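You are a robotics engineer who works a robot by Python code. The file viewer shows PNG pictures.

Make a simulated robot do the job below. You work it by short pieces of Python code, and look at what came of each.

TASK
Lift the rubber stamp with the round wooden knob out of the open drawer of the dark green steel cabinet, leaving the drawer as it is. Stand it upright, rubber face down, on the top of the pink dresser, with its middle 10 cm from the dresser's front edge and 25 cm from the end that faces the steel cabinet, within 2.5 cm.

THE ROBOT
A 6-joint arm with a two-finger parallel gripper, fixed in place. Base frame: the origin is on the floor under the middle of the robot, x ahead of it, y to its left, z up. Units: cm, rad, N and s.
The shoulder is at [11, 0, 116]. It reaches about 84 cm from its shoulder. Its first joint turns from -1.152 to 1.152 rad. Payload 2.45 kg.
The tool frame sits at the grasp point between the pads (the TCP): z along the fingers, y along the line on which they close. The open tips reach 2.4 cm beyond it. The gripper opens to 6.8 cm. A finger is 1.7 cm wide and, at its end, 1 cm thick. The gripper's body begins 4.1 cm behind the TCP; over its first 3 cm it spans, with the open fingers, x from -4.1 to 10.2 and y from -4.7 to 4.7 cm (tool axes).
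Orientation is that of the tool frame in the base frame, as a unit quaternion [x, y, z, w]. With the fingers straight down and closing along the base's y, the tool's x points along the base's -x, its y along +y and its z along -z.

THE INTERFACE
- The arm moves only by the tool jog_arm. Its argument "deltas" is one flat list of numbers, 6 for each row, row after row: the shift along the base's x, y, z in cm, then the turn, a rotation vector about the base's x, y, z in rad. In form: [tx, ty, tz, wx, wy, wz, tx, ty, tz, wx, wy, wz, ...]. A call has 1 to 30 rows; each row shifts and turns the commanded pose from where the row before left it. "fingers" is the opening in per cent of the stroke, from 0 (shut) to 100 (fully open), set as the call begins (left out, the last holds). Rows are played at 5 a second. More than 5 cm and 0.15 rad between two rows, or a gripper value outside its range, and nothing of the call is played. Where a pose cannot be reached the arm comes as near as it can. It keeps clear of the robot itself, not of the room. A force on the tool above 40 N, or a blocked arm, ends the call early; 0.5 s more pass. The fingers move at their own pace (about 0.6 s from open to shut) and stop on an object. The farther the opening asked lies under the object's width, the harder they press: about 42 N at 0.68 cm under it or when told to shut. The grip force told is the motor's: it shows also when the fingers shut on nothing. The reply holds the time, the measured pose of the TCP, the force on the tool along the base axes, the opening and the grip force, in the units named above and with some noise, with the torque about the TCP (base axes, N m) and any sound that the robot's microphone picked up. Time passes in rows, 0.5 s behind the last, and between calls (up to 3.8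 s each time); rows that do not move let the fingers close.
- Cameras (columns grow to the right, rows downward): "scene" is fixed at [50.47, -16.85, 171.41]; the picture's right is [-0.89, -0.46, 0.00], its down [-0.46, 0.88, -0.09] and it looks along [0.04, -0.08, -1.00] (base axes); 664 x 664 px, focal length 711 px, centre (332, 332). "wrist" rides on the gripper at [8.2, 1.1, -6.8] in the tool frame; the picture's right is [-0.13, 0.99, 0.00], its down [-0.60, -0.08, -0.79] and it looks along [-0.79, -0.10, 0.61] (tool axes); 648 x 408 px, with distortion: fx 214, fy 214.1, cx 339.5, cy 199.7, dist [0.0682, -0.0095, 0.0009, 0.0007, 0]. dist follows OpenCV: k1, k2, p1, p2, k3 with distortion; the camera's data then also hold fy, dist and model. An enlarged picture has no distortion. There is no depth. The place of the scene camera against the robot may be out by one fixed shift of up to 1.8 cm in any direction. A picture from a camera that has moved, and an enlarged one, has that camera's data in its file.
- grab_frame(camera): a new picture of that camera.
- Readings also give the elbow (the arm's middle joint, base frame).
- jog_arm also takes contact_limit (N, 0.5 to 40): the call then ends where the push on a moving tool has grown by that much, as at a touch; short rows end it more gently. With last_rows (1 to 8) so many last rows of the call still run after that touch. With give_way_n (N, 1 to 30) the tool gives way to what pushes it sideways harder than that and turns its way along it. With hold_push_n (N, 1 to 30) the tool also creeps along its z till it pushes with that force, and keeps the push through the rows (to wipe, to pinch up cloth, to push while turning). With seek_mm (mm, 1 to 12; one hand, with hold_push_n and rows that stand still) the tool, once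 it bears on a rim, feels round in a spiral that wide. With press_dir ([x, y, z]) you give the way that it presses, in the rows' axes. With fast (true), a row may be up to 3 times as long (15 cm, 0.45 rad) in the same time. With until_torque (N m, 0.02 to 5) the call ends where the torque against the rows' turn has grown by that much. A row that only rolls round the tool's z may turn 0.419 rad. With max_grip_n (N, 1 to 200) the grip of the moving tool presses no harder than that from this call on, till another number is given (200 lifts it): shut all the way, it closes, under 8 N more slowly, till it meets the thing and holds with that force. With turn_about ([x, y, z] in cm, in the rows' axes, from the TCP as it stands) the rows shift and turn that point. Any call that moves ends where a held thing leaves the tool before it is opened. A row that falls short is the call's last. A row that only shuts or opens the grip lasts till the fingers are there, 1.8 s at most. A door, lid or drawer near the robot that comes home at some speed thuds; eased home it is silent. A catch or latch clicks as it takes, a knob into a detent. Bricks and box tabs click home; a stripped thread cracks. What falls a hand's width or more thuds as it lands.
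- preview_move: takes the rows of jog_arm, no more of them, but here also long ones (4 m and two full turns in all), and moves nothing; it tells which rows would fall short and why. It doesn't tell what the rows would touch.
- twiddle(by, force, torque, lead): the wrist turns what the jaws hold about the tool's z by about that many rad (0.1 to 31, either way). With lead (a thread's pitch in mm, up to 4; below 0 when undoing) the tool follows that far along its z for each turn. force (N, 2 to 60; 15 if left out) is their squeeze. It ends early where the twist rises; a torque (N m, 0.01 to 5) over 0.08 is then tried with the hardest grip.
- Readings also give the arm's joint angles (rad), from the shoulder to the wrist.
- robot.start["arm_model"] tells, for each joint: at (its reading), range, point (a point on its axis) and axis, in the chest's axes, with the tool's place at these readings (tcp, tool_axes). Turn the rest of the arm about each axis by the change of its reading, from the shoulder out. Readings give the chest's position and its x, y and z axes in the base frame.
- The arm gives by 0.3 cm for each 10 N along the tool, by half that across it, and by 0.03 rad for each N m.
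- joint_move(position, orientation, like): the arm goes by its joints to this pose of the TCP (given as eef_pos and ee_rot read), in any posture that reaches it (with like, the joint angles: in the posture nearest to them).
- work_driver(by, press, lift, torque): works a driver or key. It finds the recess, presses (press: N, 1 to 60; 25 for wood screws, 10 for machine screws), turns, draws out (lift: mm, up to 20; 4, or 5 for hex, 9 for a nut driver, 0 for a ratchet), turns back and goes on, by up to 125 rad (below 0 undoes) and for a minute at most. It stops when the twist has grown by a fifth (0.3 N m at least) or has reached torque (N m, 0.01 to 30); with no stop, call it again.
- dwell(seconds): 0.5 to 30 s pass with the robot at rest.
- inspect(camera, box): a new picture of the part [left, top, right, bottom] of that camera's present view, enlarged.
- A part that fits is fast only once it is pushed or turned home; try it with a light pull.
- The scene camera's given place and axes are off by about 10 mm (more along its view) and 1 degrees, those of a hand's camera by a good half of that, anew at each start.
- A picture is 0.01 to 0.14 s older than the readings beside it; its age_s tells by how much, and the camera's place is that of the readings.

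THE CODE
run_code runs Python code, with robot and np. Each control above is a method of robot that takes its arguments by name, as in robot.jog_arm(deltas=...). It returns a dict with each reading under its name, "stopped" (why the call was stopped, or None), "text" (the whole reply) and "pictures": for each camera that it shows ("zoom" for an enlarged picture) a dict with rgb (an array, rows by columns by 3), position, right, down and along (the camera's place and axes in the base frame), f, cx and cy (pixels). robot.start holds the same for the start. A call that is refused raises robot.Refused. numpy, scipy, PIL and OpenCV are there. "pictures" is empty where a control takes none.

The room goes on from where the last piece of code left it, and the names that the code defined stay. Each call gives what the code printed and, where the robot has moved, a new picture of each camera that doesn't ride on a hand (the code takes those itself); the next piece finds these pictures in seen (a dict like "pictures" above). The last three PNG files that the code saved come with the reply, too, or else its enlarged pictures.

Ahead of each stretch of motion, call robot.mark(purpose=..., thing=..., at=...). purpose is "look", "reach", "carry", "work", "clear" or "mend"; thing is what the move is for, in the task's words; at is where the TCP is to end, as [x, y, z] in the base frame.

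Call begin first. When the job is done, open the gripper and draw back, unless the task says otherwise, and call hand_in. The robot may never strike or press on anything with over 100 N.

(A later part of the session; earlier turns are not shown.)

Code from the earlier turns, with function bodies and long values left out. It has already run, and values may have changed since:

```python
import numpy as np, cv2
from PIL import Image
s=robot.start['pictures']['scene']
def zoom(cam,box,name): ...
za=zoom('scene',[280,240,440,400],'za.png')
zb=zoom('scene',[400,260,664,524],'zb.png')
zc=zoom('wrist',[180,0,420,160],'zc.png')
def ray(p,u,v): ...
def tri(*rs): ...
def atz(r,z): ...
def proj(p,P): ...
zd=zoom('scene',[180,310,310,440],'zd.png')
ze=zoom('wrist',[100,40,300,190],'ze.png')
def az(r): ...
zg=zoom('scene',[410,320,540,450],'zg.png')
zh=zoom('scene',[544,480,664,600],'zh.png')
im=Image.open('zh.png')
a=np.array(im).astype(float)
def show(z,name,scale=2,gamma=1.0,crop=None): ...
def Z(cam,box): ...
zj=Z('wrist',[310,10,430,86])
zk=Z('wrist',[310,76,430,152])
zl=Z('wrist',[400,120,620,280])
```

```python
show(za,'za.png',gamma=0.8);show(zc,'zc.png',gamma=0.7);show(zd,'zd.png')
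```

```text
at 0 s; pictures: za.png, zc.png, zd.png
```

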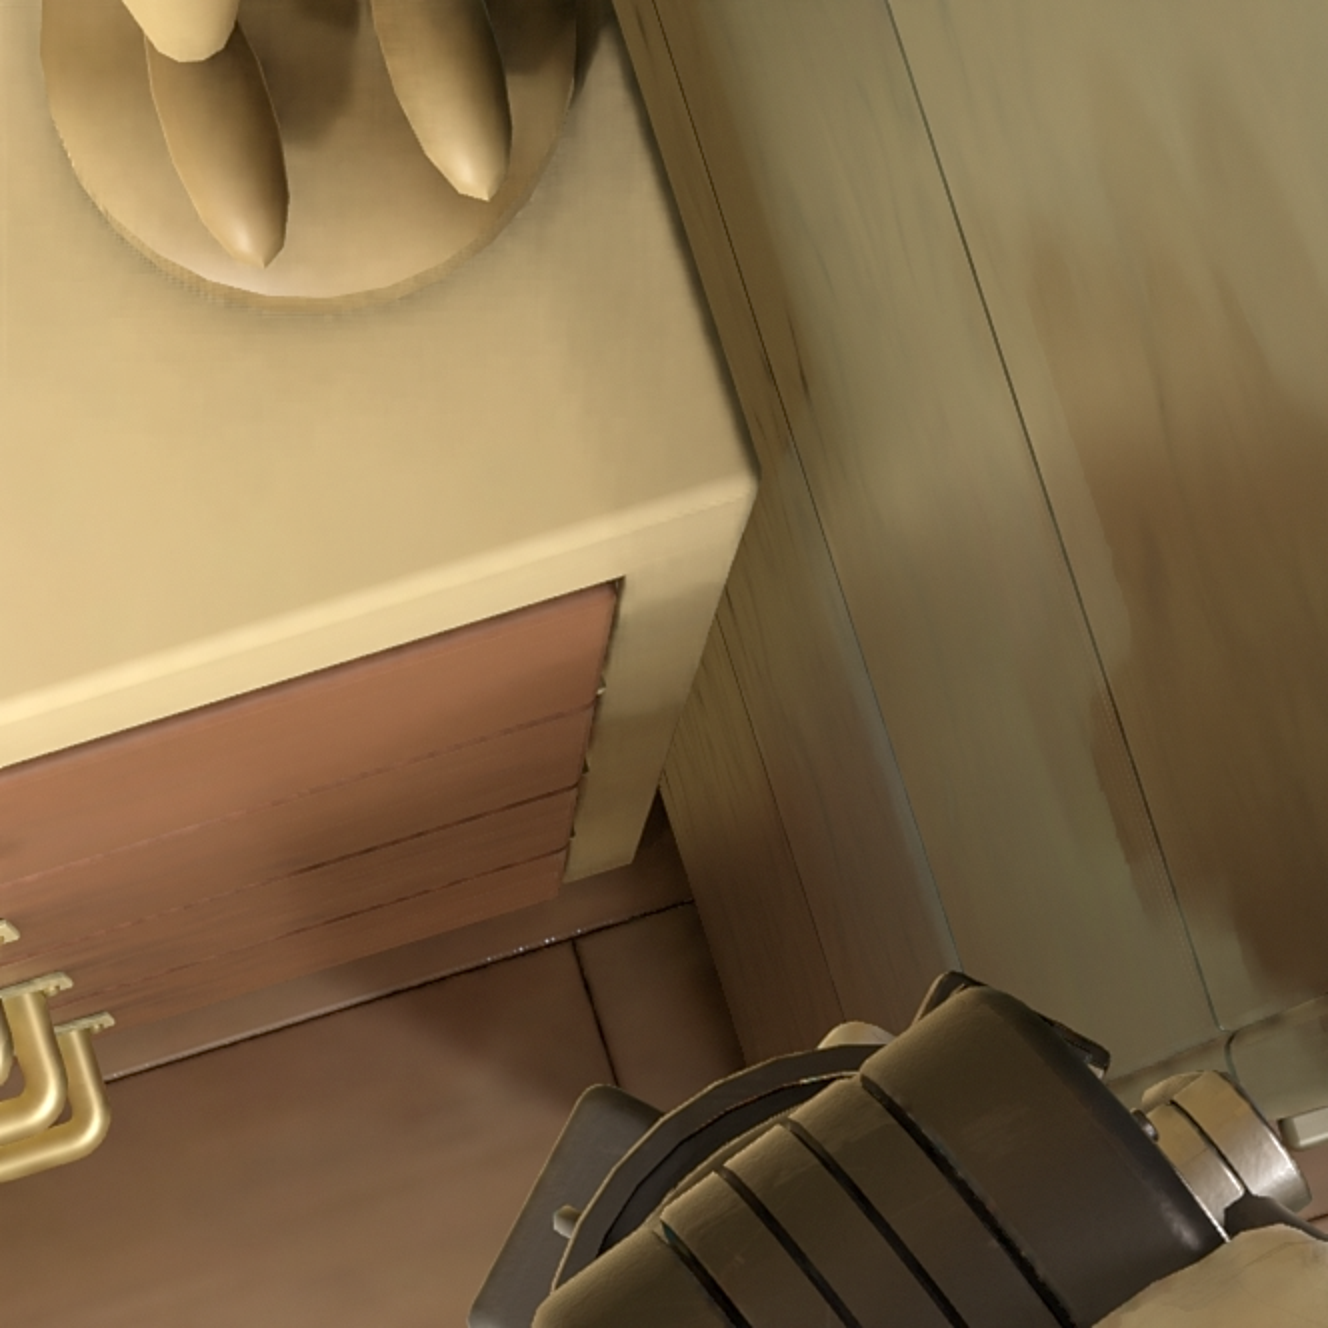

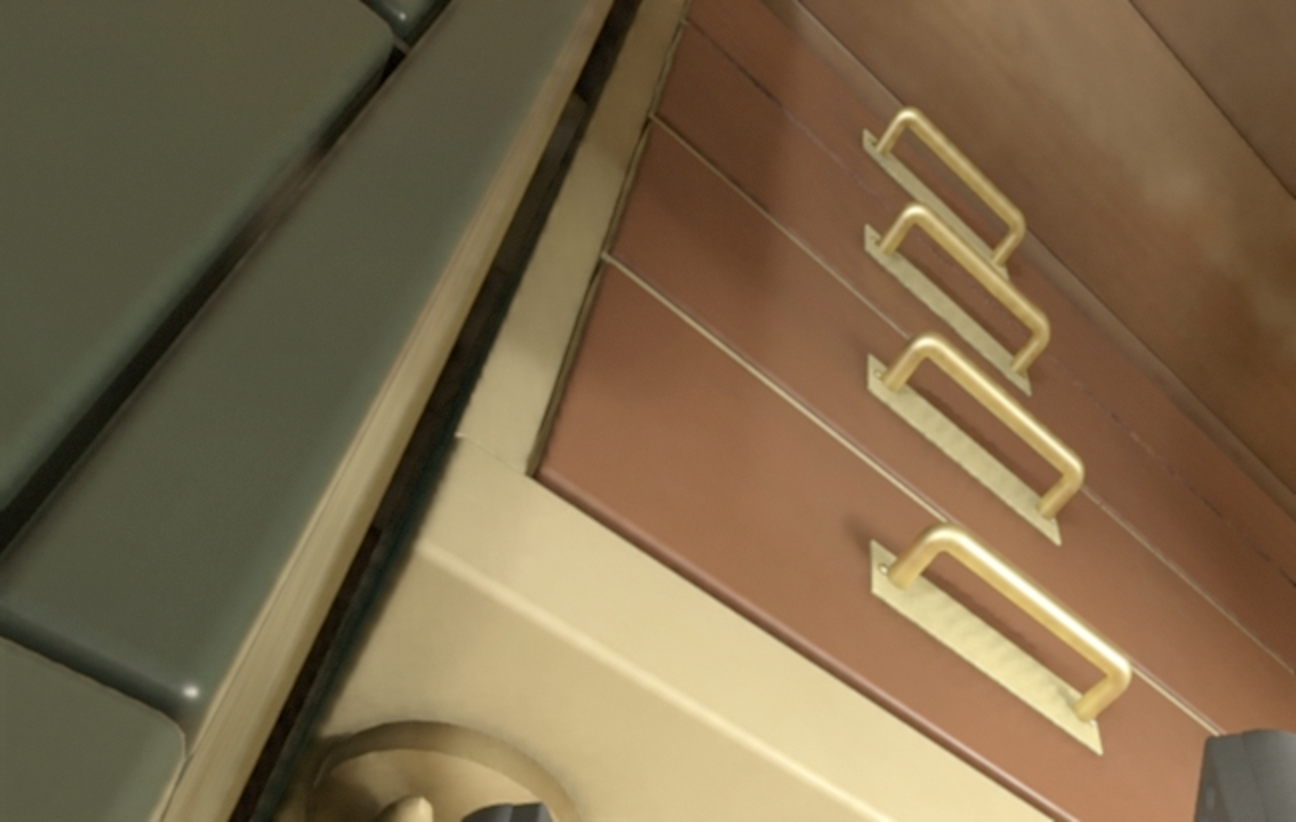

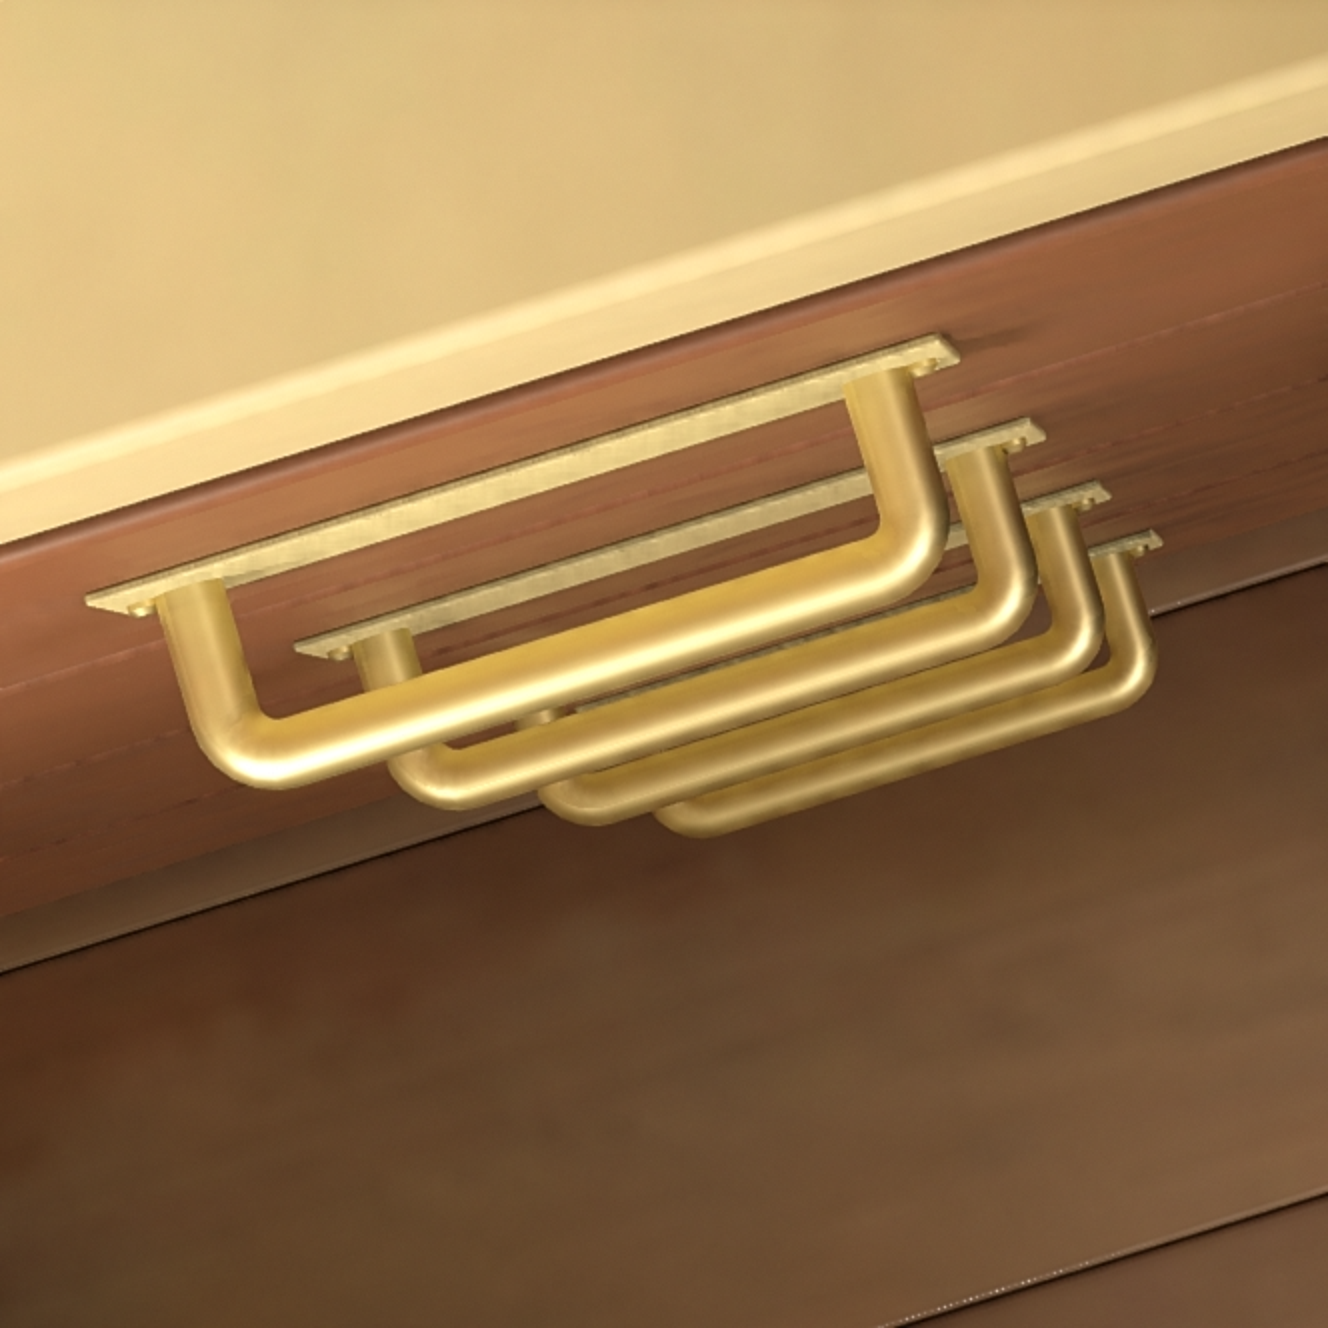

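```python
from scipy.optimize import least_squares
from scipy.spatial.transform import Rotation as R, Slerp
OBS=[]  # pic, uv, frame, names, sigma(rad)
INIT={'psiD':np.radians(45.5),'psiC':np.radians(45)}
PRI={}
def ob(p,u,v,fr,names,sc=2,sig=0.0012):
    OBS.append((p,(u/sc,v/sc),fr,names,sig))
def is_scene(p): return abs(p['position'][2]-171.41)<0.01
def corr(p,V):
    k='s' if is_scene(p) else 'w'
    M=np.stack([p['right'],p['down'],p['along']],1)
    U,_,Vt=np.linalg.svd(M);M=U@Vt
    t=np.array([V[k+'t%d'%i] for i in range(3)]);r=np.array([V[k+'r%d'%i] for i in range(3)])
    M2=M@R.from_rotvec(r).as_matrix()
    q=dict(p);q['position']=np.array(p['position'])+M@t;q['right'],q['down'],q['along']=M2.T
    return q
def frame(fr,V):
    if fr=='B': return np.eye(3)
    c,s_=np.cos(V['psi'+fr]),np.sin(V['psi'+fr])
    return np.array([[c,-s_,0],[s_,c,0],[0,0,1]])
for i in range(3):
    INIT['st%d'%i]=0;INIT['sr%d'%i]=0;INIT['wt%d'%i]=0;INIT['wr%d'%i]=0
    PRI['st%d'%i]=(0,0.9 if i<2 else 1.2);PRI['sr%d'%i]=(0,0.012);PRI['wt%d'%i]=(0,0.4);PRI['wr%d'%i]=(0,0.007)
def val(n,V):
    if callable(n): return n(V)
    return V[n] if isinstance(n,str) else n
EXTRA=[]
def resid(x,keys,detail=False):
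    V=dict(zip(keys,x));out=[];cache={}
    for p,uv,fr,names,sig in OBS:
        if id(p) not in cache: cache[id(p)]=corr(p,V)
        o,d=ray(cache[id(p)],*uv);F=frame(fr,V);o=F.T@o;d=F.T@d
        if None in names:
            k=names.index(None);P=np.array([0 if n is None else val(n,V) for n in names],float)
            e=np.eye(3)[k];nn=np.cross(P-o,e);nn/=np.linalg.norm(nn);r=[nn@d/sig]
        else:
            P=np.array([val(n,V) for n in names],float);q=P-o;q/=np.linalg.norm(q);r=list((q-d)/sig)
        if detail and np.linalg.norm(r)>2: print('big',names,uv,round(np.linalg.norm(r),1))
        out+=r
    for k,(m,s_) in PRI.items(): out.append((V[k]-m)/s_)
    for f in EXTRA: out+=list(np.atleast_1d(f(V)))
    for k in keys: out.append((V[k]-INIT[k])/300)
    return np.array(out)
def solve(pr=True):
    global V,SD
    keys=list(INIT);r=least_squares(resid,[INIT[k] for k in keys],args=(keys,),x_scale='jac',loss='soft_l1',f_scale=2)
    V=dict(zip(keys,r.x));SD=dict(zip(keys,np.sqrt(np.diag(np.linalg.pinv(r.jac.T@r.jac)))))
    resid(r.x,keys,True);print('cost',r.cost)
    if pr: print('; '.join('%s %.3f±%.3f'%(k,V[k],SD[k]) for k in keys))
INIT.update(aE=15.5,nF=-58.5,zT=77,aO=18,zO=73,aP0=29,aP1=42,nP=-58,zp1=68,zp2=51,zp3=34,zp4=17,hp=3,aQ0=80,aQ1=93,nf1=-60,nf2=-40,zB=8)
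bot=lambda k:(lambda V:V[k]-V['hp'])
# scene
for k,t,b in [('zp1',(940,340),(961,358)),('zp2',(1031,421),(1046,435)),('zp3',(1099,484),(1112,496)),('zp4',(1153,533),(1163,542))]:
    ob(zd,*t,'D',('aP0','nP',k),sig=.0004);ob(zd,*b,'D',('aP0','nP',bot(k)),sig=.0004)
ob(zd,85,602,'D',('aP1','nP','zp1'),sig=.0004);ob(zd,294,649,'D',('aP1','nP','zp2'),sig=.0004)
ob(za,625,576,'D',('aO','nF','zO'),sig=.0005);ob(za,761,477,'D',('aE','nF','zT'),sig=.0008)
ob(za,633,863,'D',('aE','nF','zB'),sig=.0005);ob(za,612,0,'D',('aE',None,'zT'),sig=.0008)
ob(zd,0,546,'D',(None,'nF','zO'),sig=.0004);ob(zd,1328,136,'D',(None,'nF','zO'),sig=.0004)
ob(zd,0,474,'D',(None,'nF','zT'),sig=.001);ob(s,0,840,'D',(None,'nF','zO'),sig=.001)
ob(s,553,0,'D',('aE',None,'zT'),sig=.0015)
ob(zd,0,971,'D',(None,'nf1',0),sig=.0005);ob(za,690,903,'D',(None,'nf1',0),sig=.0005)
ob(zd,1328,1192,'D',(None,'nf2',0),sig=.0005);ob(zd,880,1326,'D',(None,'nf2',0),sig=.0005)
# wrist
ob(zk,365,441,'D',('aP0','nP','zp1'));ob(zk,365,339,'D',('aP0','nP',bot('zp1')));ob(zk,831,773,'D',('aP1','nP','zp1'))
ob(zk,748,349,'D',('aP1','nP','zp2'));ob(zj,359,717,'D',('aP0','nP','zp2'));ob(zj,359,645,'D',('aP0','nP',bot('zp2')))
ob(zj,354,432,'D',('aP0','nP','zp3'));ob(zj,354,379,'D',('aP0','nP',bot('zp3')));ob(zj,692,731,'D',('aP1','nP','zp3'))
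ob(zj,350,223,'D',('aP0','nP','zp4'));ob(zj,350,183,'D',('aP0','nP',bot('zp4')))
ob(zc,527,474,'D',('aO','nF','zO'),sig=.002);ob(zc,415,542,'D',('aE','nF','zT'),sig=.003);ob(zc,457,433,'D',('aE','nF','zO'),sig=.003)
ob(zc,641,0,'D',('aE','nF',None),sig=.002)
ob(zk,0,430,'D',(None,'nF','zO'));ob(zk,598,822,'D',(None,'nF','zO'));ob(zk,0,678,'D',(None,'nF','zT'),sig=.003);ob(zk,240,820,'D',(None,'nF','zT'),sig=.003)
ob(zl,820,734,'D',(None,'nF','zO'),sig=.002)
ob(zl,735,627,'D',('aQ1','nP','zp1'),sig=.002);ob(zl,642,453,'D',('aQ1','nP','zp2'),sig=.002);ob(zl,565,312,'D',('aQ1','nP','zp3'),sig=.002);ob(zl,501,195,'D',('aQ1','nP','zp4'),sig=.002)
ob(zj,295,0,'D',(None,'nf1',0));ob(zj,1120,820,'D',(None,'nf1',0));ob(zj,962,0,'D',(None,'nf2',0));ob(zj,1296,402,'D',(None,'nf2',0))
solve()
def fz(p,u,v,z,fr='D',sc=1):
    return (frame(fr,V).T@atz(ray(corr(p,V),u/sc,v/sc),z)).round(2)
F=frame('D',V)
print('corner',F@[V['aE'],V['nF'],V['zT']],'target',F@[V['aE']+25,V['nF']-10,V['zT']])
show(zg,'zg.png',gamma=0.8);show(ze,'ze.png',gamma=0.55)
zm=Z('wrist',[0,120,160,408]);show(zm,'zm.png',gamma=0.5);print(zm['f'],zm['cx'],zm['cy'],zm['rgb'].shape)
```

```text
big ('aE', 'nF', 'zT') (380.5, 238.5) 2.1
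cost 11.082321351188602
psiD 0.781±0.006; psiC 0.785±300.043; st0 -1.265±0.430; sr0 0.008±0.001; wt0 -0.188±0.386; wr0 -0.005±0.002; st1 0.456±0.427; sr1 -0.006±0.001; wt1 0.034±0.373; wr1 -0.000±0.005; st2 0.837±0.852; sr2 0.004±0.006; wt2 -0.184±0.389; wr2 -0.001±0.004; aE 16.733±0.476; nF -59.183±0.473; zT 76.486±0.497; aO 18.904±0.477; zO 70.518±0.530; aP0 31.982±0.509; aP1 45.039±0.573; nP -58.715±0.466; zp1 64.324±0.534; zp2 47.307±0.658; zp3 30.232±0.791; zp4 13.129±0.951; hp 3.633±0.122; aQ0 80.000±300.000; aQ1 124.792±1.308; nf1 -57.774±0.440; nf2 -43.767±0.429; zB 1.519±1.832
corner [ 53.53630376 -30.27388175  76.4861789 ] target [ 78.33556615 -19.78595608  76.4861789 ]
326.4 480.3 116.3 (411, 648, 3)
at 0 s; pictures: zg.png, ze.png, zm.png
```

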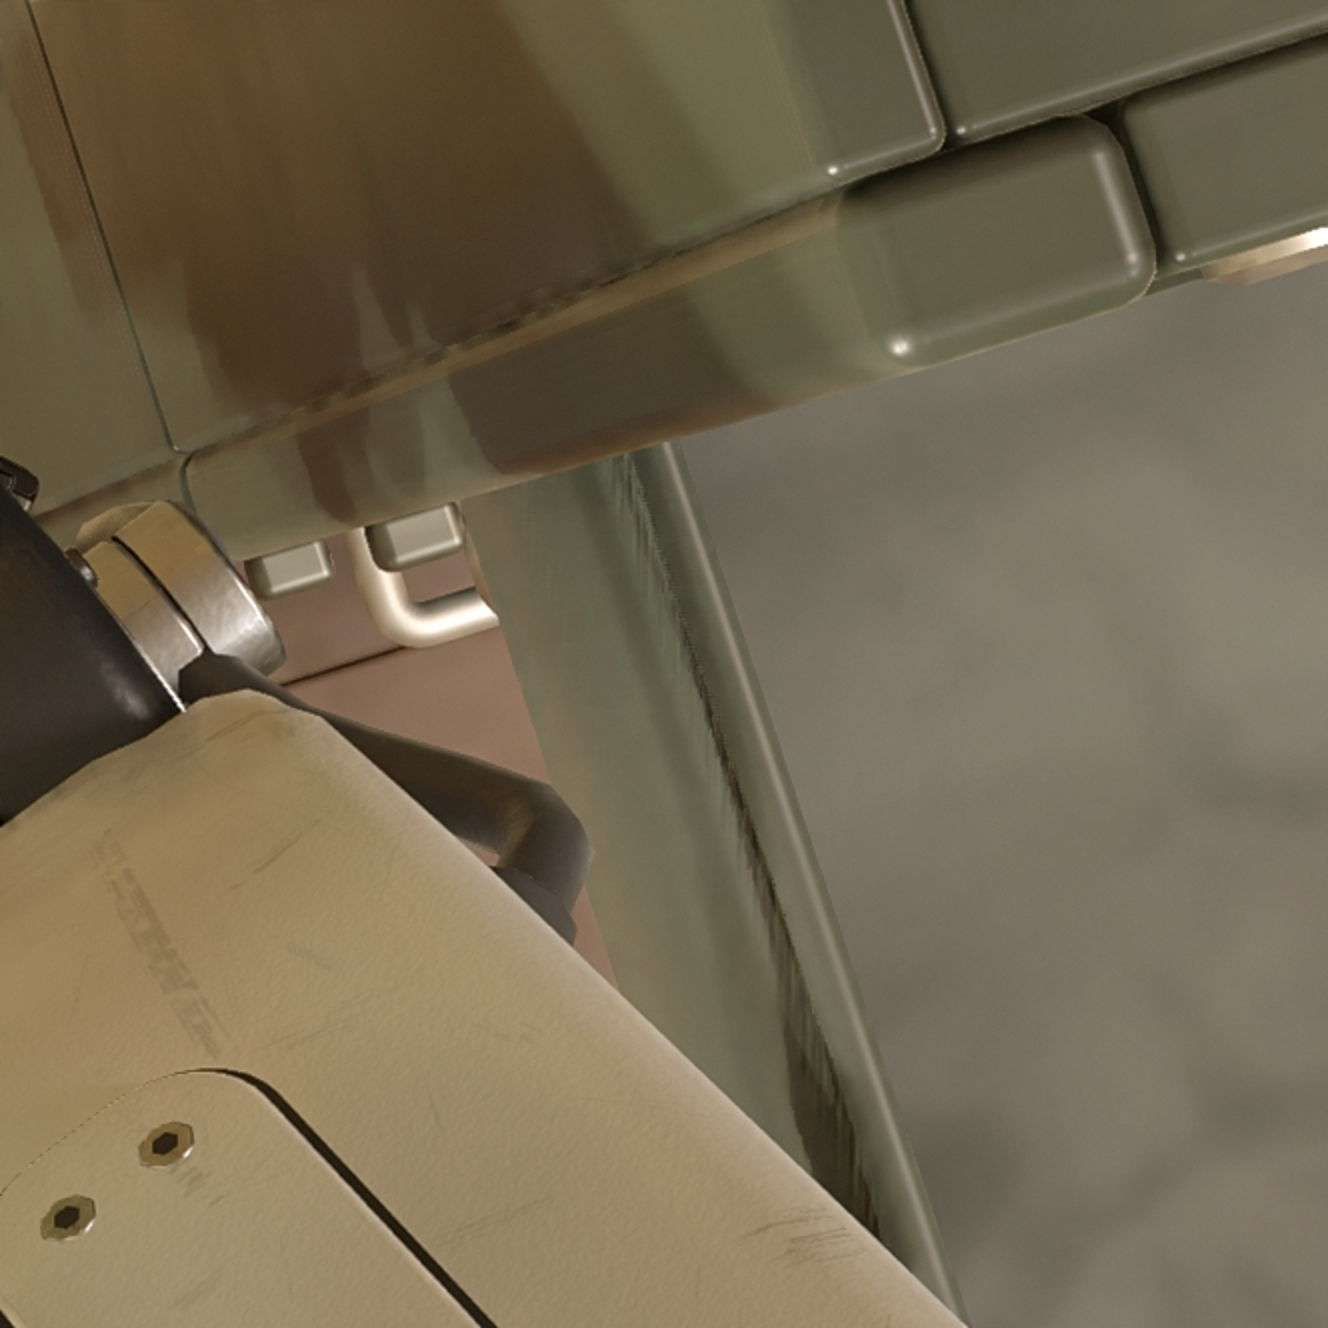

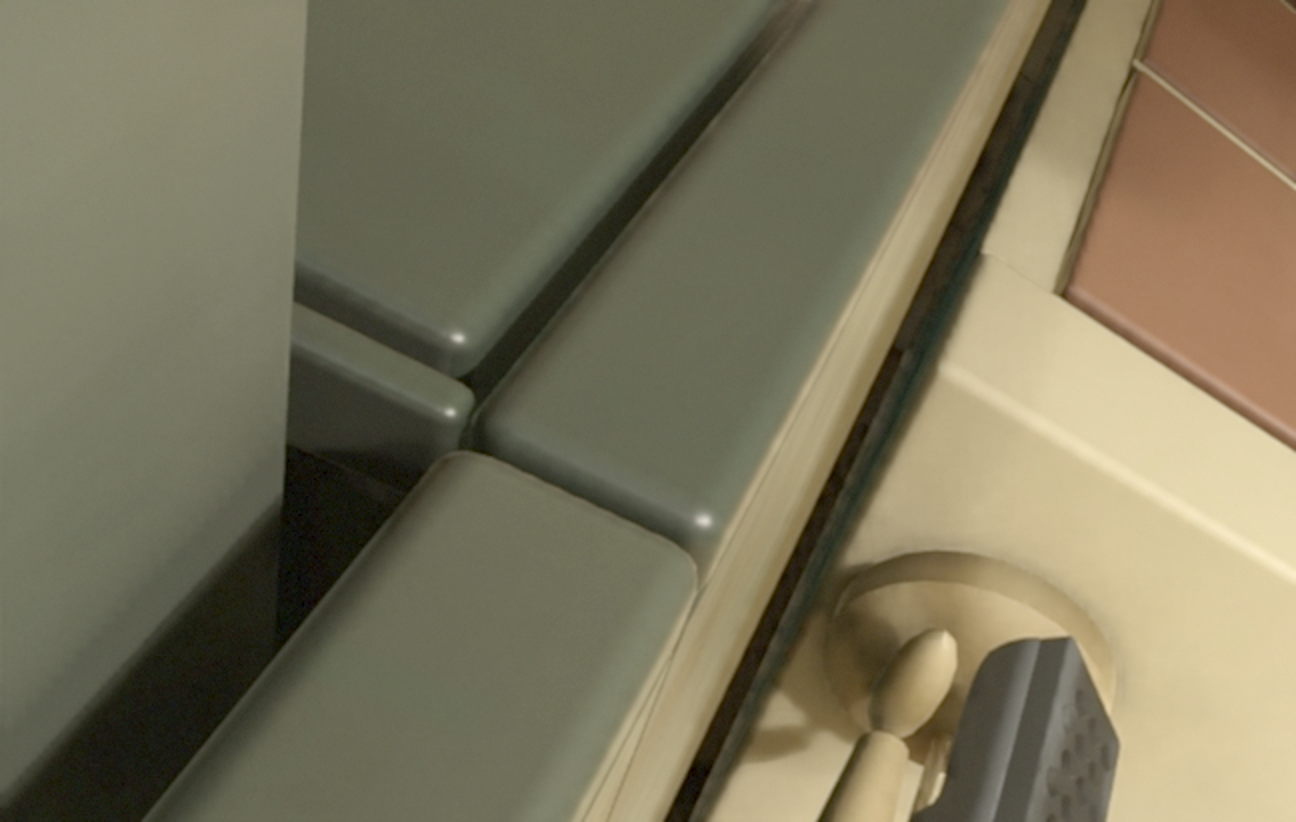

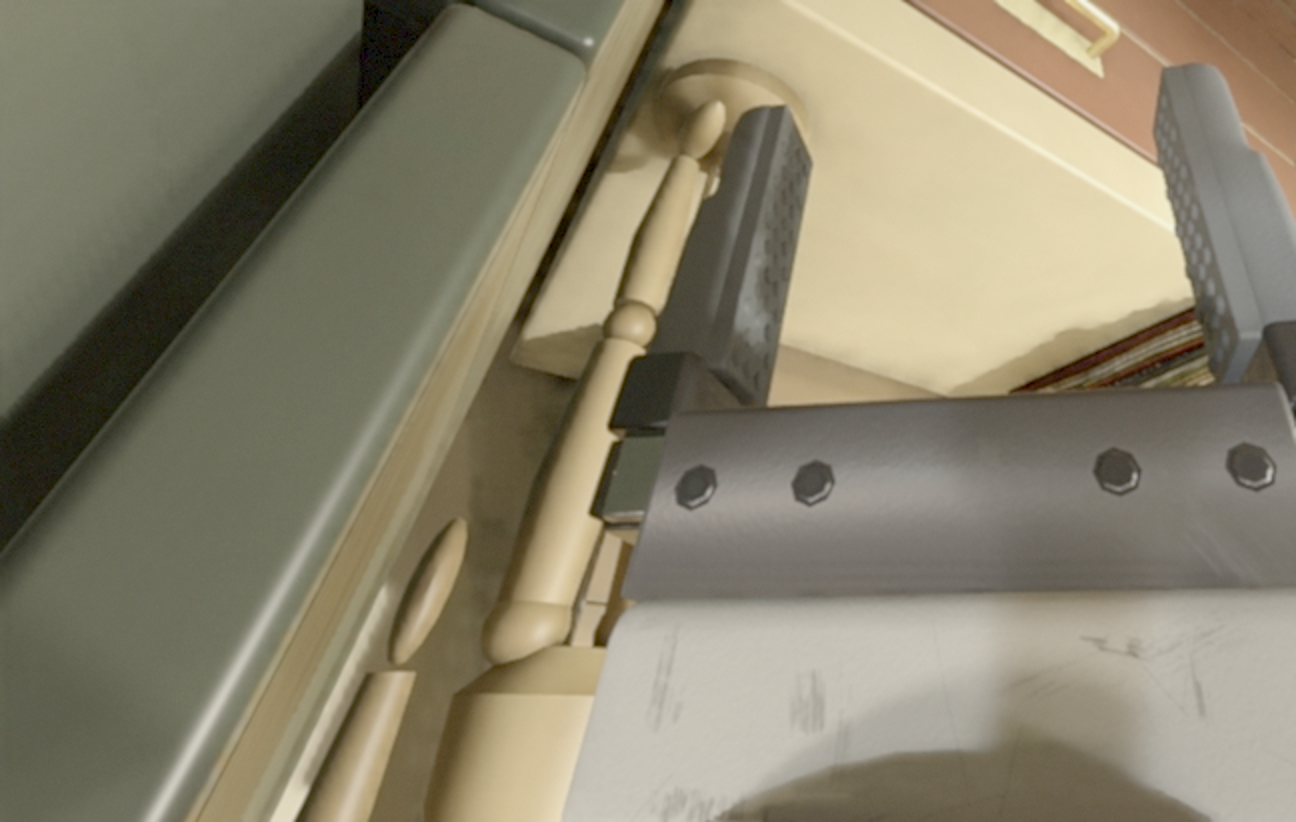

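```python
INIT.update(aC=16,nC=-47.5,zS=97,zCT=128,aCi=14,aW=13.5,zW0=98,zW1=107,aWi=13)
INIT.pop('aQ0')
EXTRA.append(lambda V:(V['psiC']-V['psiD'])/0.01)
ob(zg,235,562,'C',('aC','nC',None),sig=.001);ob(zg,800,405,'C',('aC','nC',None),sig=.001)
ob(zg,178,452,'C',('aC',None,'zS'),sig=.0008);ob(zg,28,0,'C',('aC',None,'zS'),sig=.0008);ob(za,889,0,'C',('aC',None,'zS'),sig=.0008)
ob(zg,875,385,'C',('aC','nC','zCT'),sig=.003);ob(zg,1168,290,'C',('aCi','nC','zCT'),sig=.002)
ob(ze,712,570,'C',('aC','nC','zS'),sig=.008);ob(ze,455,440,'C',('aCi','nC','zS'),sig=.008);ob(ze,1000,20,'C',('aC','nC',None),sig=.006);ob(zm,180,822,'C',('aC','nC',None),sig=.01)
ob(ze,308,0,'C',('aW',None,'zW0'),sig=.003);ob(ze,276,650,'C',('aW',None,'zW0'),sig=.003)
ob(zg,460,505,'C',('aW',None,'zW0'),sig=.001);ob(zg,615,985,'C',('aW',None,'zW0'),sig=.001)
ob(zg,635,450,'C',('aW',None,'zW1'),sig=.001);ob(zg,885,1255,'C',('aW',None,'zW1'),sig=.001)
ob(zg,675,441,'C',('aWi',None,'zW1'),sig=.001);ob(zg,965,1320,'C',('aWi',None,'zW1'),sig=.001)
solve()
for z in (98,99,100,101):
    print(z,'stamp corners',[fz(z0,*uv,z,'C') for uv in [(178,284),(420,208),(232,403)]],'front floor edge',fz(zh,205,235,z,'C'),fz(zh,664,92,z,'C'))
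for z in (104,105,106,107,108,110,112,114):
    print(z,'knob',fz(z0,395.5,330.5,z,'C'),'innerwall top',fz(zh,358,380,z,'C'),'panel in',fz(zh,664,359,z,'C'),'panel out',fz(zh,664,441,z,'C'))
for z in (118,122,126):
    print(z,'handle',fz(zb,565,145,z,'C'),fz(zb,610,228,z,'C'),'latch',fz(zb,455,212,z,'C'),fz(zb,505,198,z,'C'))
print('canvas',fz(s,870,458,V['zCT'],'C',2),fz(s,840,372,V['zCT'],'C',2))
print('manikin base',fz(s,632,490,78,'D',2),'box',fz(s,473,174,76.5,'D',2),fz(s,70,297,76.5,'D',2),'books',fz(s,103,783,77.5,'D',2),fz(s,12,388,77.5,'D',2))
for z in (105,110,115,120): print(z,'shoulder',fz(s,498,282,z,'D',2),fz(s,712,218,z,'D',2),'head',fz(s,595,170,z,'D',2))
print('tcp',frame('C',V).T@[47.12,-17.53,97.96],'shoulder',frame('C',V).T@[11,0,116])
```

```text
big ('aE', 'nF', 'zT') (380.5, 238.5) 2.1
cost 12.552373960592428
psiD 0.781±0.006; psiC 0.779±0.007; st0 -1.279±0.420; sr0 0.008±0.001; wt0 -0.186±0.386; wr0 -0.005±0.002; st1 0.441±0.425; sr1 -0.006±0.001; wt1 0.033±0.373; wr1 -0.000±0.005; st2 0.848±0.850; sr2 0.004±0.006; wt2 -0.187±0.389; wr2 -0.001±0.004; aE 16.736±0.472; nF -59.202±0.471; zT 76.464±0.494; aO 18.908±0.473; zO 70.493±0.526; aP0 31.989±0.504; aP1 45.049±0.568; nP -58.731±0.463; zp1 64.305±0.531; zp2 47.282±0.654; zp3 30.202±0.787; zp4 13.092±0.946; hp 3.636±0.121; aQ1 124.840±1.278; nf1 -57.787±0.437; nf2 -43.780±0.427; zB 1.459±1.812; aC 15.345±0.504; nC -47.186±0.430; zS 97.310±0.416; zCT 127.509±0.661; aCi 13.599±0.510; aW 12.844±0.503; zW0 97.710±0.526; zW1 106.775±0.698; aWi 12.422±0.509
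Traceback (most recent call last):
  File "code8", line 14, in <module>
    print(z,'stamp corners',[fz(z0,*uv,z,'C') for uv in [(178,284),(420,208),(232,403)]],'front floor edge',fz(zh,205,235,z,'C'),fz(zh,664,92,z,'C'))
                                ^^
NameError: name 'z0' is not defined
at 0 s; pictures: none, as the robot has not moved
```

```python
z0=Z('scene',[500,400,664,564])
for z in (98,99,100,101):
    print(z,'stamp corners',[fz(z0,*uv,z,'C') for uv in [(178,284),(420,208),(232,403)]],'front floor edge',fz(zh,205,235,z,'C'),fz(zh,664,92,z,'C'))
for z in (104,105,106,107,108,110,112,114):
    print(z,'knob',fz(z0,395.5,330.5,z,'C'),'innerwall top',fz(zh,358,380,z,'C'),'panel in',fz(zh,664,359,z,'C'),'panel out',fz(zh,664,441,z,'C'))
for z in (118,122,126):
    print(z,'handle',fz(zb,565,145,z,'C'),fz(zb,610,228,z,'C'),'latch',fz(zb,455,212,z,'C'),fz(zb,505,198,z,'C'))
print('canvas',fz(s,870,458,V['zCT'],'C',2),fz(s,840,372,V['zCT'],'C',2))
print('manikin base',fz(s,632,490,78,'D',2),'box',fz(s,473,174,76.5,'D',2),fz(s,70,297,76.5,'D',2),'books',fz(s,103,783,77.5,'D',2),fz(s,12,388,77.5,'D',2))
for z in (105,110,115,120): print(z,'shoulder',fz(s,498,282,z,'D',2),fz(s,712,218,z,'D',2),'head',fz(s,595,170,z,'D',2))
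print('tcp',frame('C',V).T@[47.12,-17.53,97.96],'shoulder',frame('C',V).T@[11,0,116])
z1=Z('scene',[525,420,635,530]);show(z1,'z1.png',gamma=0.7);print(z1['f'],z1['cx'],z1['cy'])
z2=Z('scene',[320,340,480,500]);show(z2,'z2.png',gamma=0.6)
```

```text
98 stamp corners [array([  7.51, -34.81,  98.  ]), array([  1.17, -34.81,  98.  ]), array([  7.17, -31.68,  98.  ])] front floor edge [  5.64 -28.86  98.  ] [ -3.1  -28.82  98.  ]
99 stamp corners [array([  7.75, -34.99,  99.  ]), array([  1.5 , -34.99,  99.  ]), array([  7.42, -31.89,  99.  ])] front floor edge [  5.91 -29.11  99.  ] [ -2.71 -29.08  99.  ]
100 stamp corners [array([  8.  , -35.16, 100.  ]), array([  1.83, -35.16, 100.  ]), array([  7.67, -32.11, 100.  ])] front floor edge [  6.18 -29.37 100.  ] [ -2.32 -29.33 100.  ]
101 stamp corners [array([  8.25, -35.34, 101.  ]), array([  2.17, -35.34, 101.  ]), array([  7.92, -32.33, 101.  ])] front floor edge [  6.45 -29.63 101.  ] [ -1.92 -29.59 101.  ]
104 knob [  4.61 -33.43 104.  ] innerwall top [  5.63 -27.45 104.  ] panel in [  0.72 -26.29 104.  ] panel out [  1.16 -25.05 104.  ]
105 knob [  4.92 -33.64 105.  ] innerwall top [  5.93 -27.75 105.  ] panel in [  1.09 -26.61 105.  ] panel out [  1.52 -25.39 105.  ]
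106 knob [  5.23 -33.85 106.  ] innerwall top [  6.23 -28.05 106.  ] panel in [  1.46 -26.93 106.  ] panel out [  1.89 -25.73 106.  ]
107 knob [  5.55 -34.06 107.  ] innerwall top [  6.52 -28.35 107.  ] panel in [  1.83 -27.25 107.  ] panel out [  2.25 -26.07 107.  ]
108 knob [  5.86 -34.27 108.  ] innerwall top [  6.82 -28.65 108.  ] panel in [  2.2  -27.57 108.  ] panel out [  2.62 -26.4  108.  ]
110 knob [  6.48 -34.69 110.  ] innerwall top [  7.41 -29.26 110.  ] panel in [  2.94 -28.2  110.  ] panel out [  3.35 -27.08 110.  ]
112 knob [  7.11 -35.12 112.  ] innerwall top [  8.01 -29.86 112.  ] panel in [  3.68 -28.84 112.  ] panel out [  4.07 -27.75 112.  ]
114 knob [  7.73 -35.54 114.  ] innerwall top [  8.6  -30.46 114.  ] panel in [  4.43 -29.48 114.  ] panel out [  4.8  -28.43 114.  ]
118 handle [  3.13 -47.12 118.  ] [  2.69 -44.41 118.  ] latch [  6.87 -46.2  118.  ] [  5.33 -46.16 118.  ]
122 handle [  4.83 -47.15 122.  ] [  4.42 -44.65 122.  ] latch [  8.28 -46.3  122.  ] [  6.86 -46.26 122.  ]
126 handle [  6.52 -47.17 126.  ] [  6.15 -44.88 126.  ] latch [  9.69 -46.39 126.  ] [  8.39 -46.36 126.  ]
canvas [ 16.47 -55.82 127.51] [ 16.52 -58.68 127.51]
manikin base [ 21.8  -68.05  78.  ] box [ 25.7  -92.79  76.5 ] [ 54.5  -92.64  76.5 ] books [ 60.54 -59.82  77.5 ] [ 59.54 -87.22  77.5 ]
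105 shoulder [ 25.96 -73.58 105.  ] [ 15.3  -73.56 105.  ] head [ 19.94 -77.51 105.  ]
110 shoulder [ 25.92 -71.59 110.  ] [ 16.06 -71.57 110.  ] head [ 20.35 -75.22 110.  ]
115 shoulder [ 25.87 -69.6  115.  ] [ 16.83 -69.58 115.  ] head [ 20.76 -72.93 115.  ]
120 shoulder [ 25.82 -67.62 120.  ] [ 17.59 -67.6  120.  ] head [ 21.17 -70.64 120.  ]
tcp [ 21.20319845 -45.58530109  97.96      ] shoulder [  7.82572092  -7.73033583 116.        ]
4290.2 -1165.0 -531.2
at 0 s; pictures: z1.png, z2.png
```

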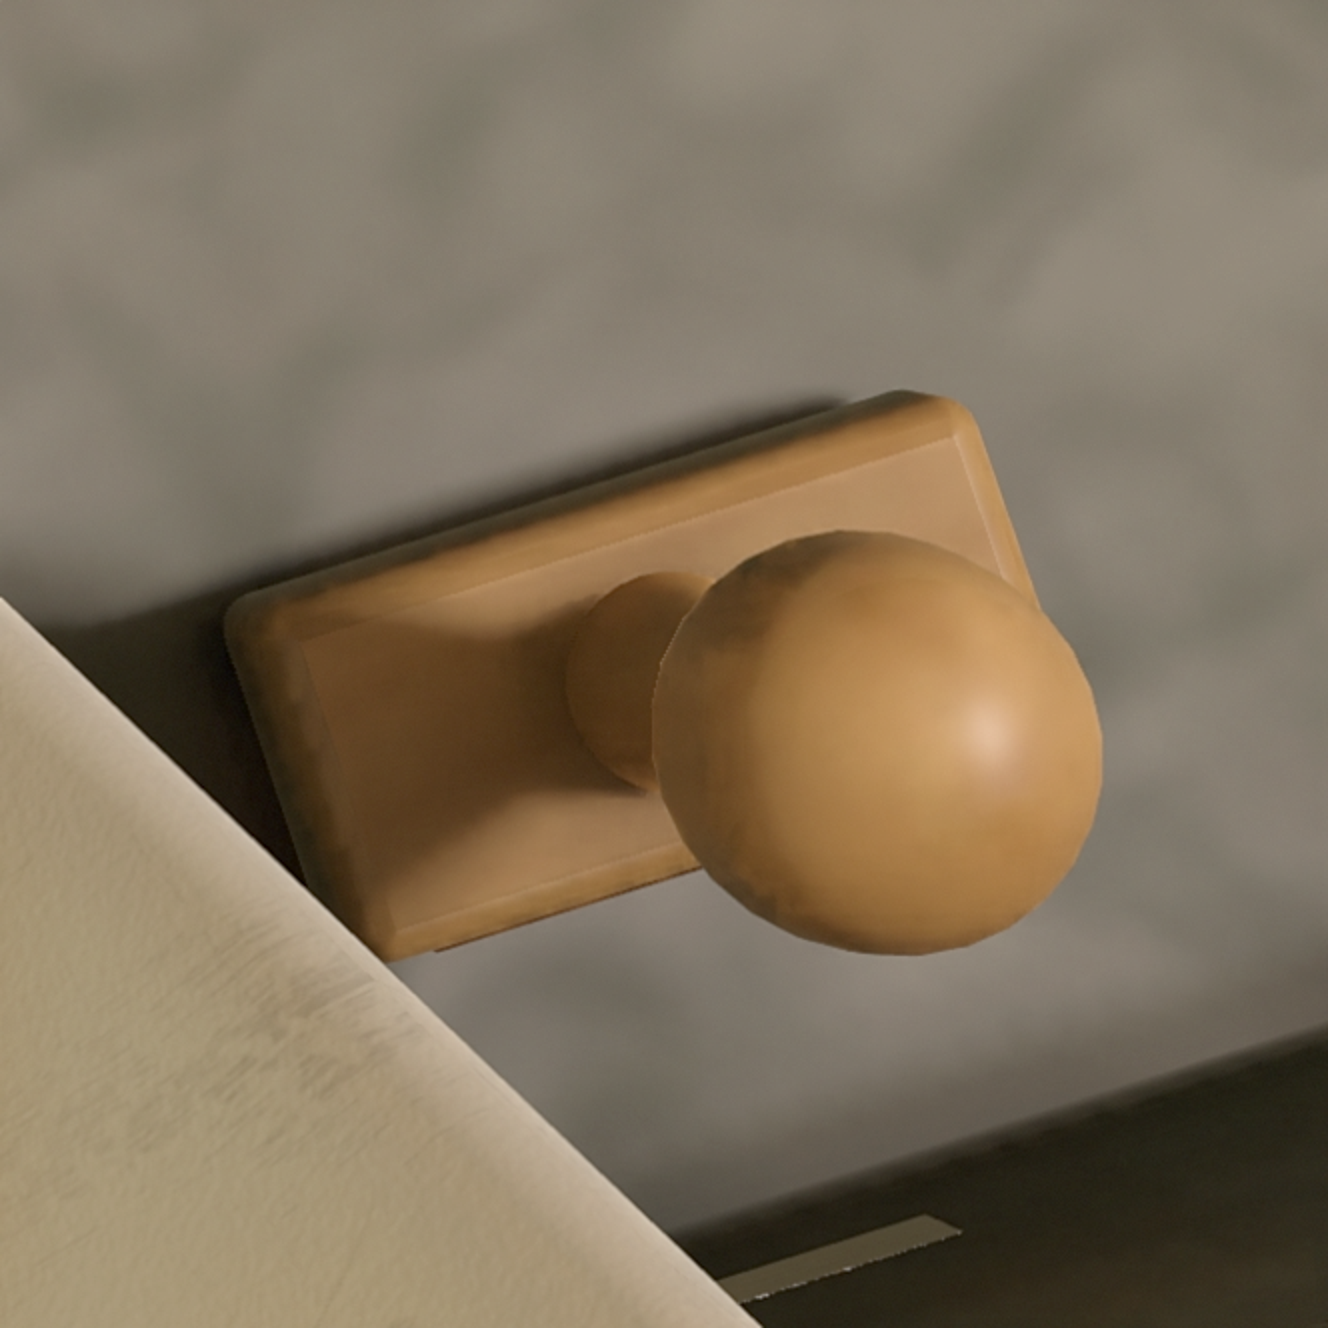

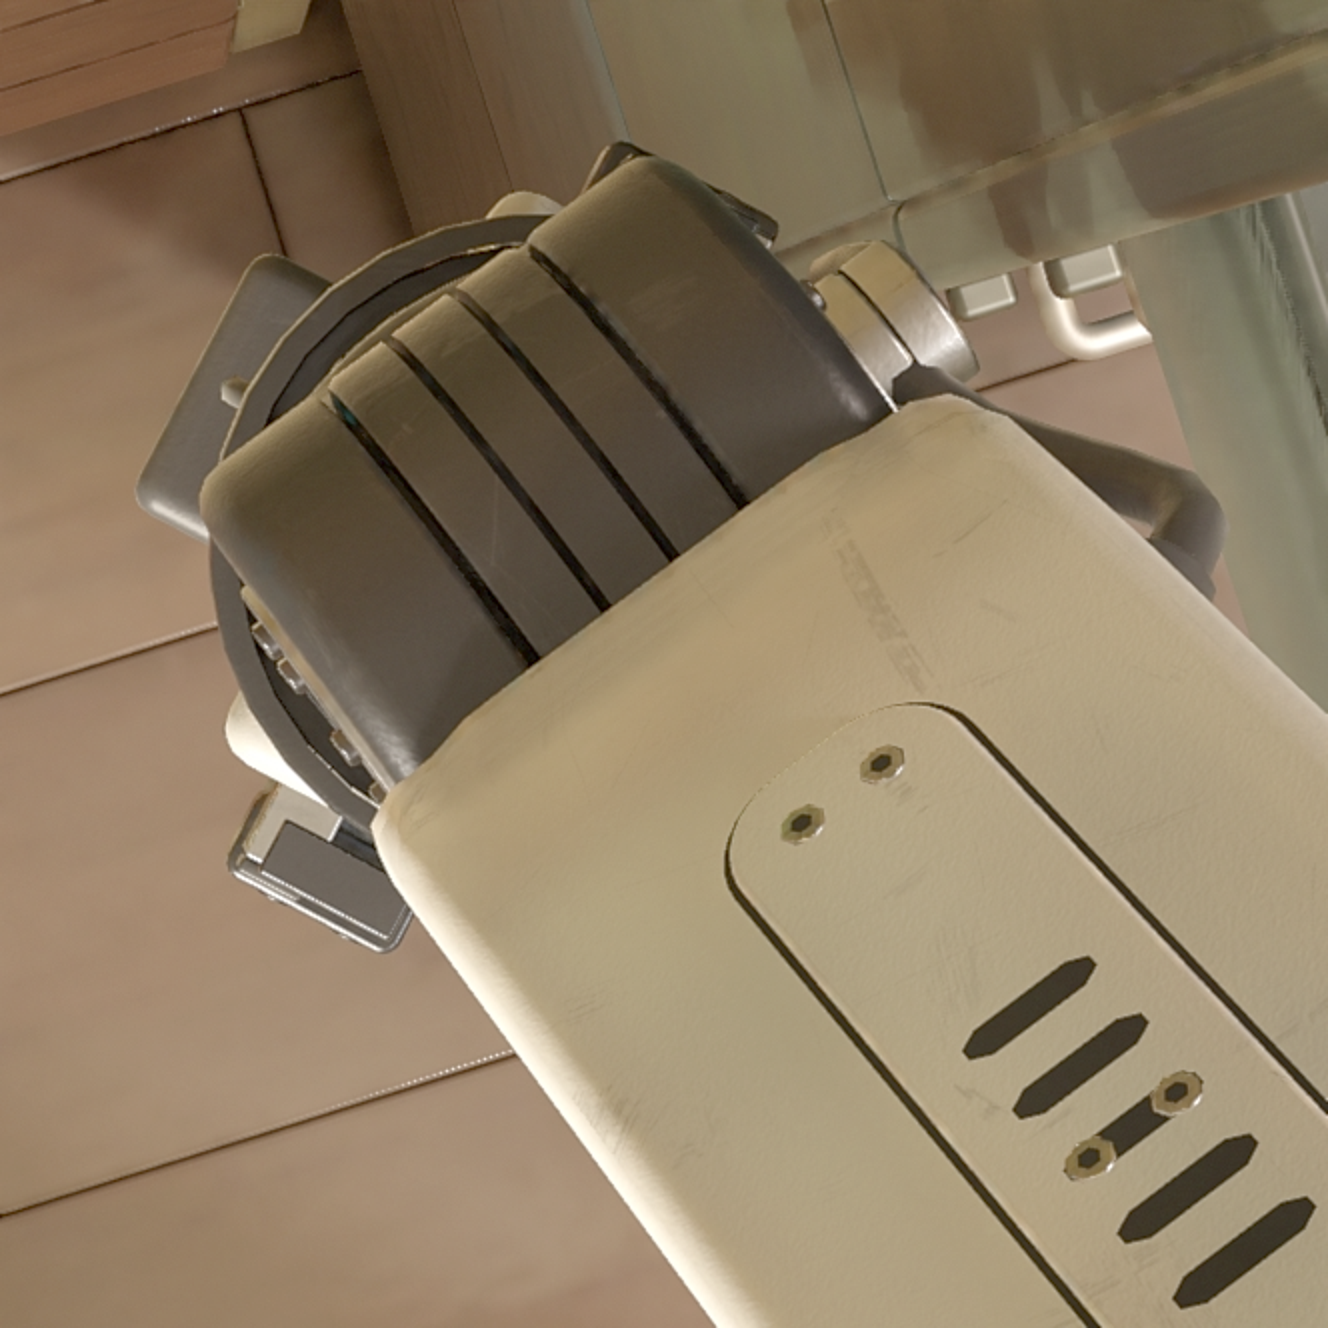

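```python
ps=[];Ms=[]
for i in range(8):
    r=robot.grab_frame(camera='wrist');p=r['pictures']['wrist']
    if i==0: print(r['text'])
    if 'eef_pos' not in r: r=robot.start
    Rt=R.from_quat(r['ee_rot']).as_matrix()
    ps.append(Rt.T@(p['position']-np.array(r['eef_pos'])));Ms.append(Rt.T@np.stack([p['right'],p['down'],p['along']],1))
print(np.round(ps,2),np.mean(Ms,0))
zn=Z('wrist',[220,130,500,310]);show(zn,'zn.png',gamma=0.6);print(zn['f'],zn['cx'],zn['cy'])
```

```text
taken
[[ 8.23  1.03 -6.86]
 [ 8.23  1.03 -6.86]
 [ 8.23  1.03 -6.86]
 [ 8.23  1.03 -6.86]
 [ 8.23  1.03 -6.86]
 [ 8.23  1.03 -6.86]
 [ 8.23  1.03 -6.86]
 [ 8.23  1.03 -6.86]] [[-0.13   -0.6031 -0.787 ]
 [ 0.9916 -0.0782 -0.1038]
 [ 0.0011 -0.7938  0.6082]]
495.2 280.3 160.1
at 0 s; pictures: zn.png
```

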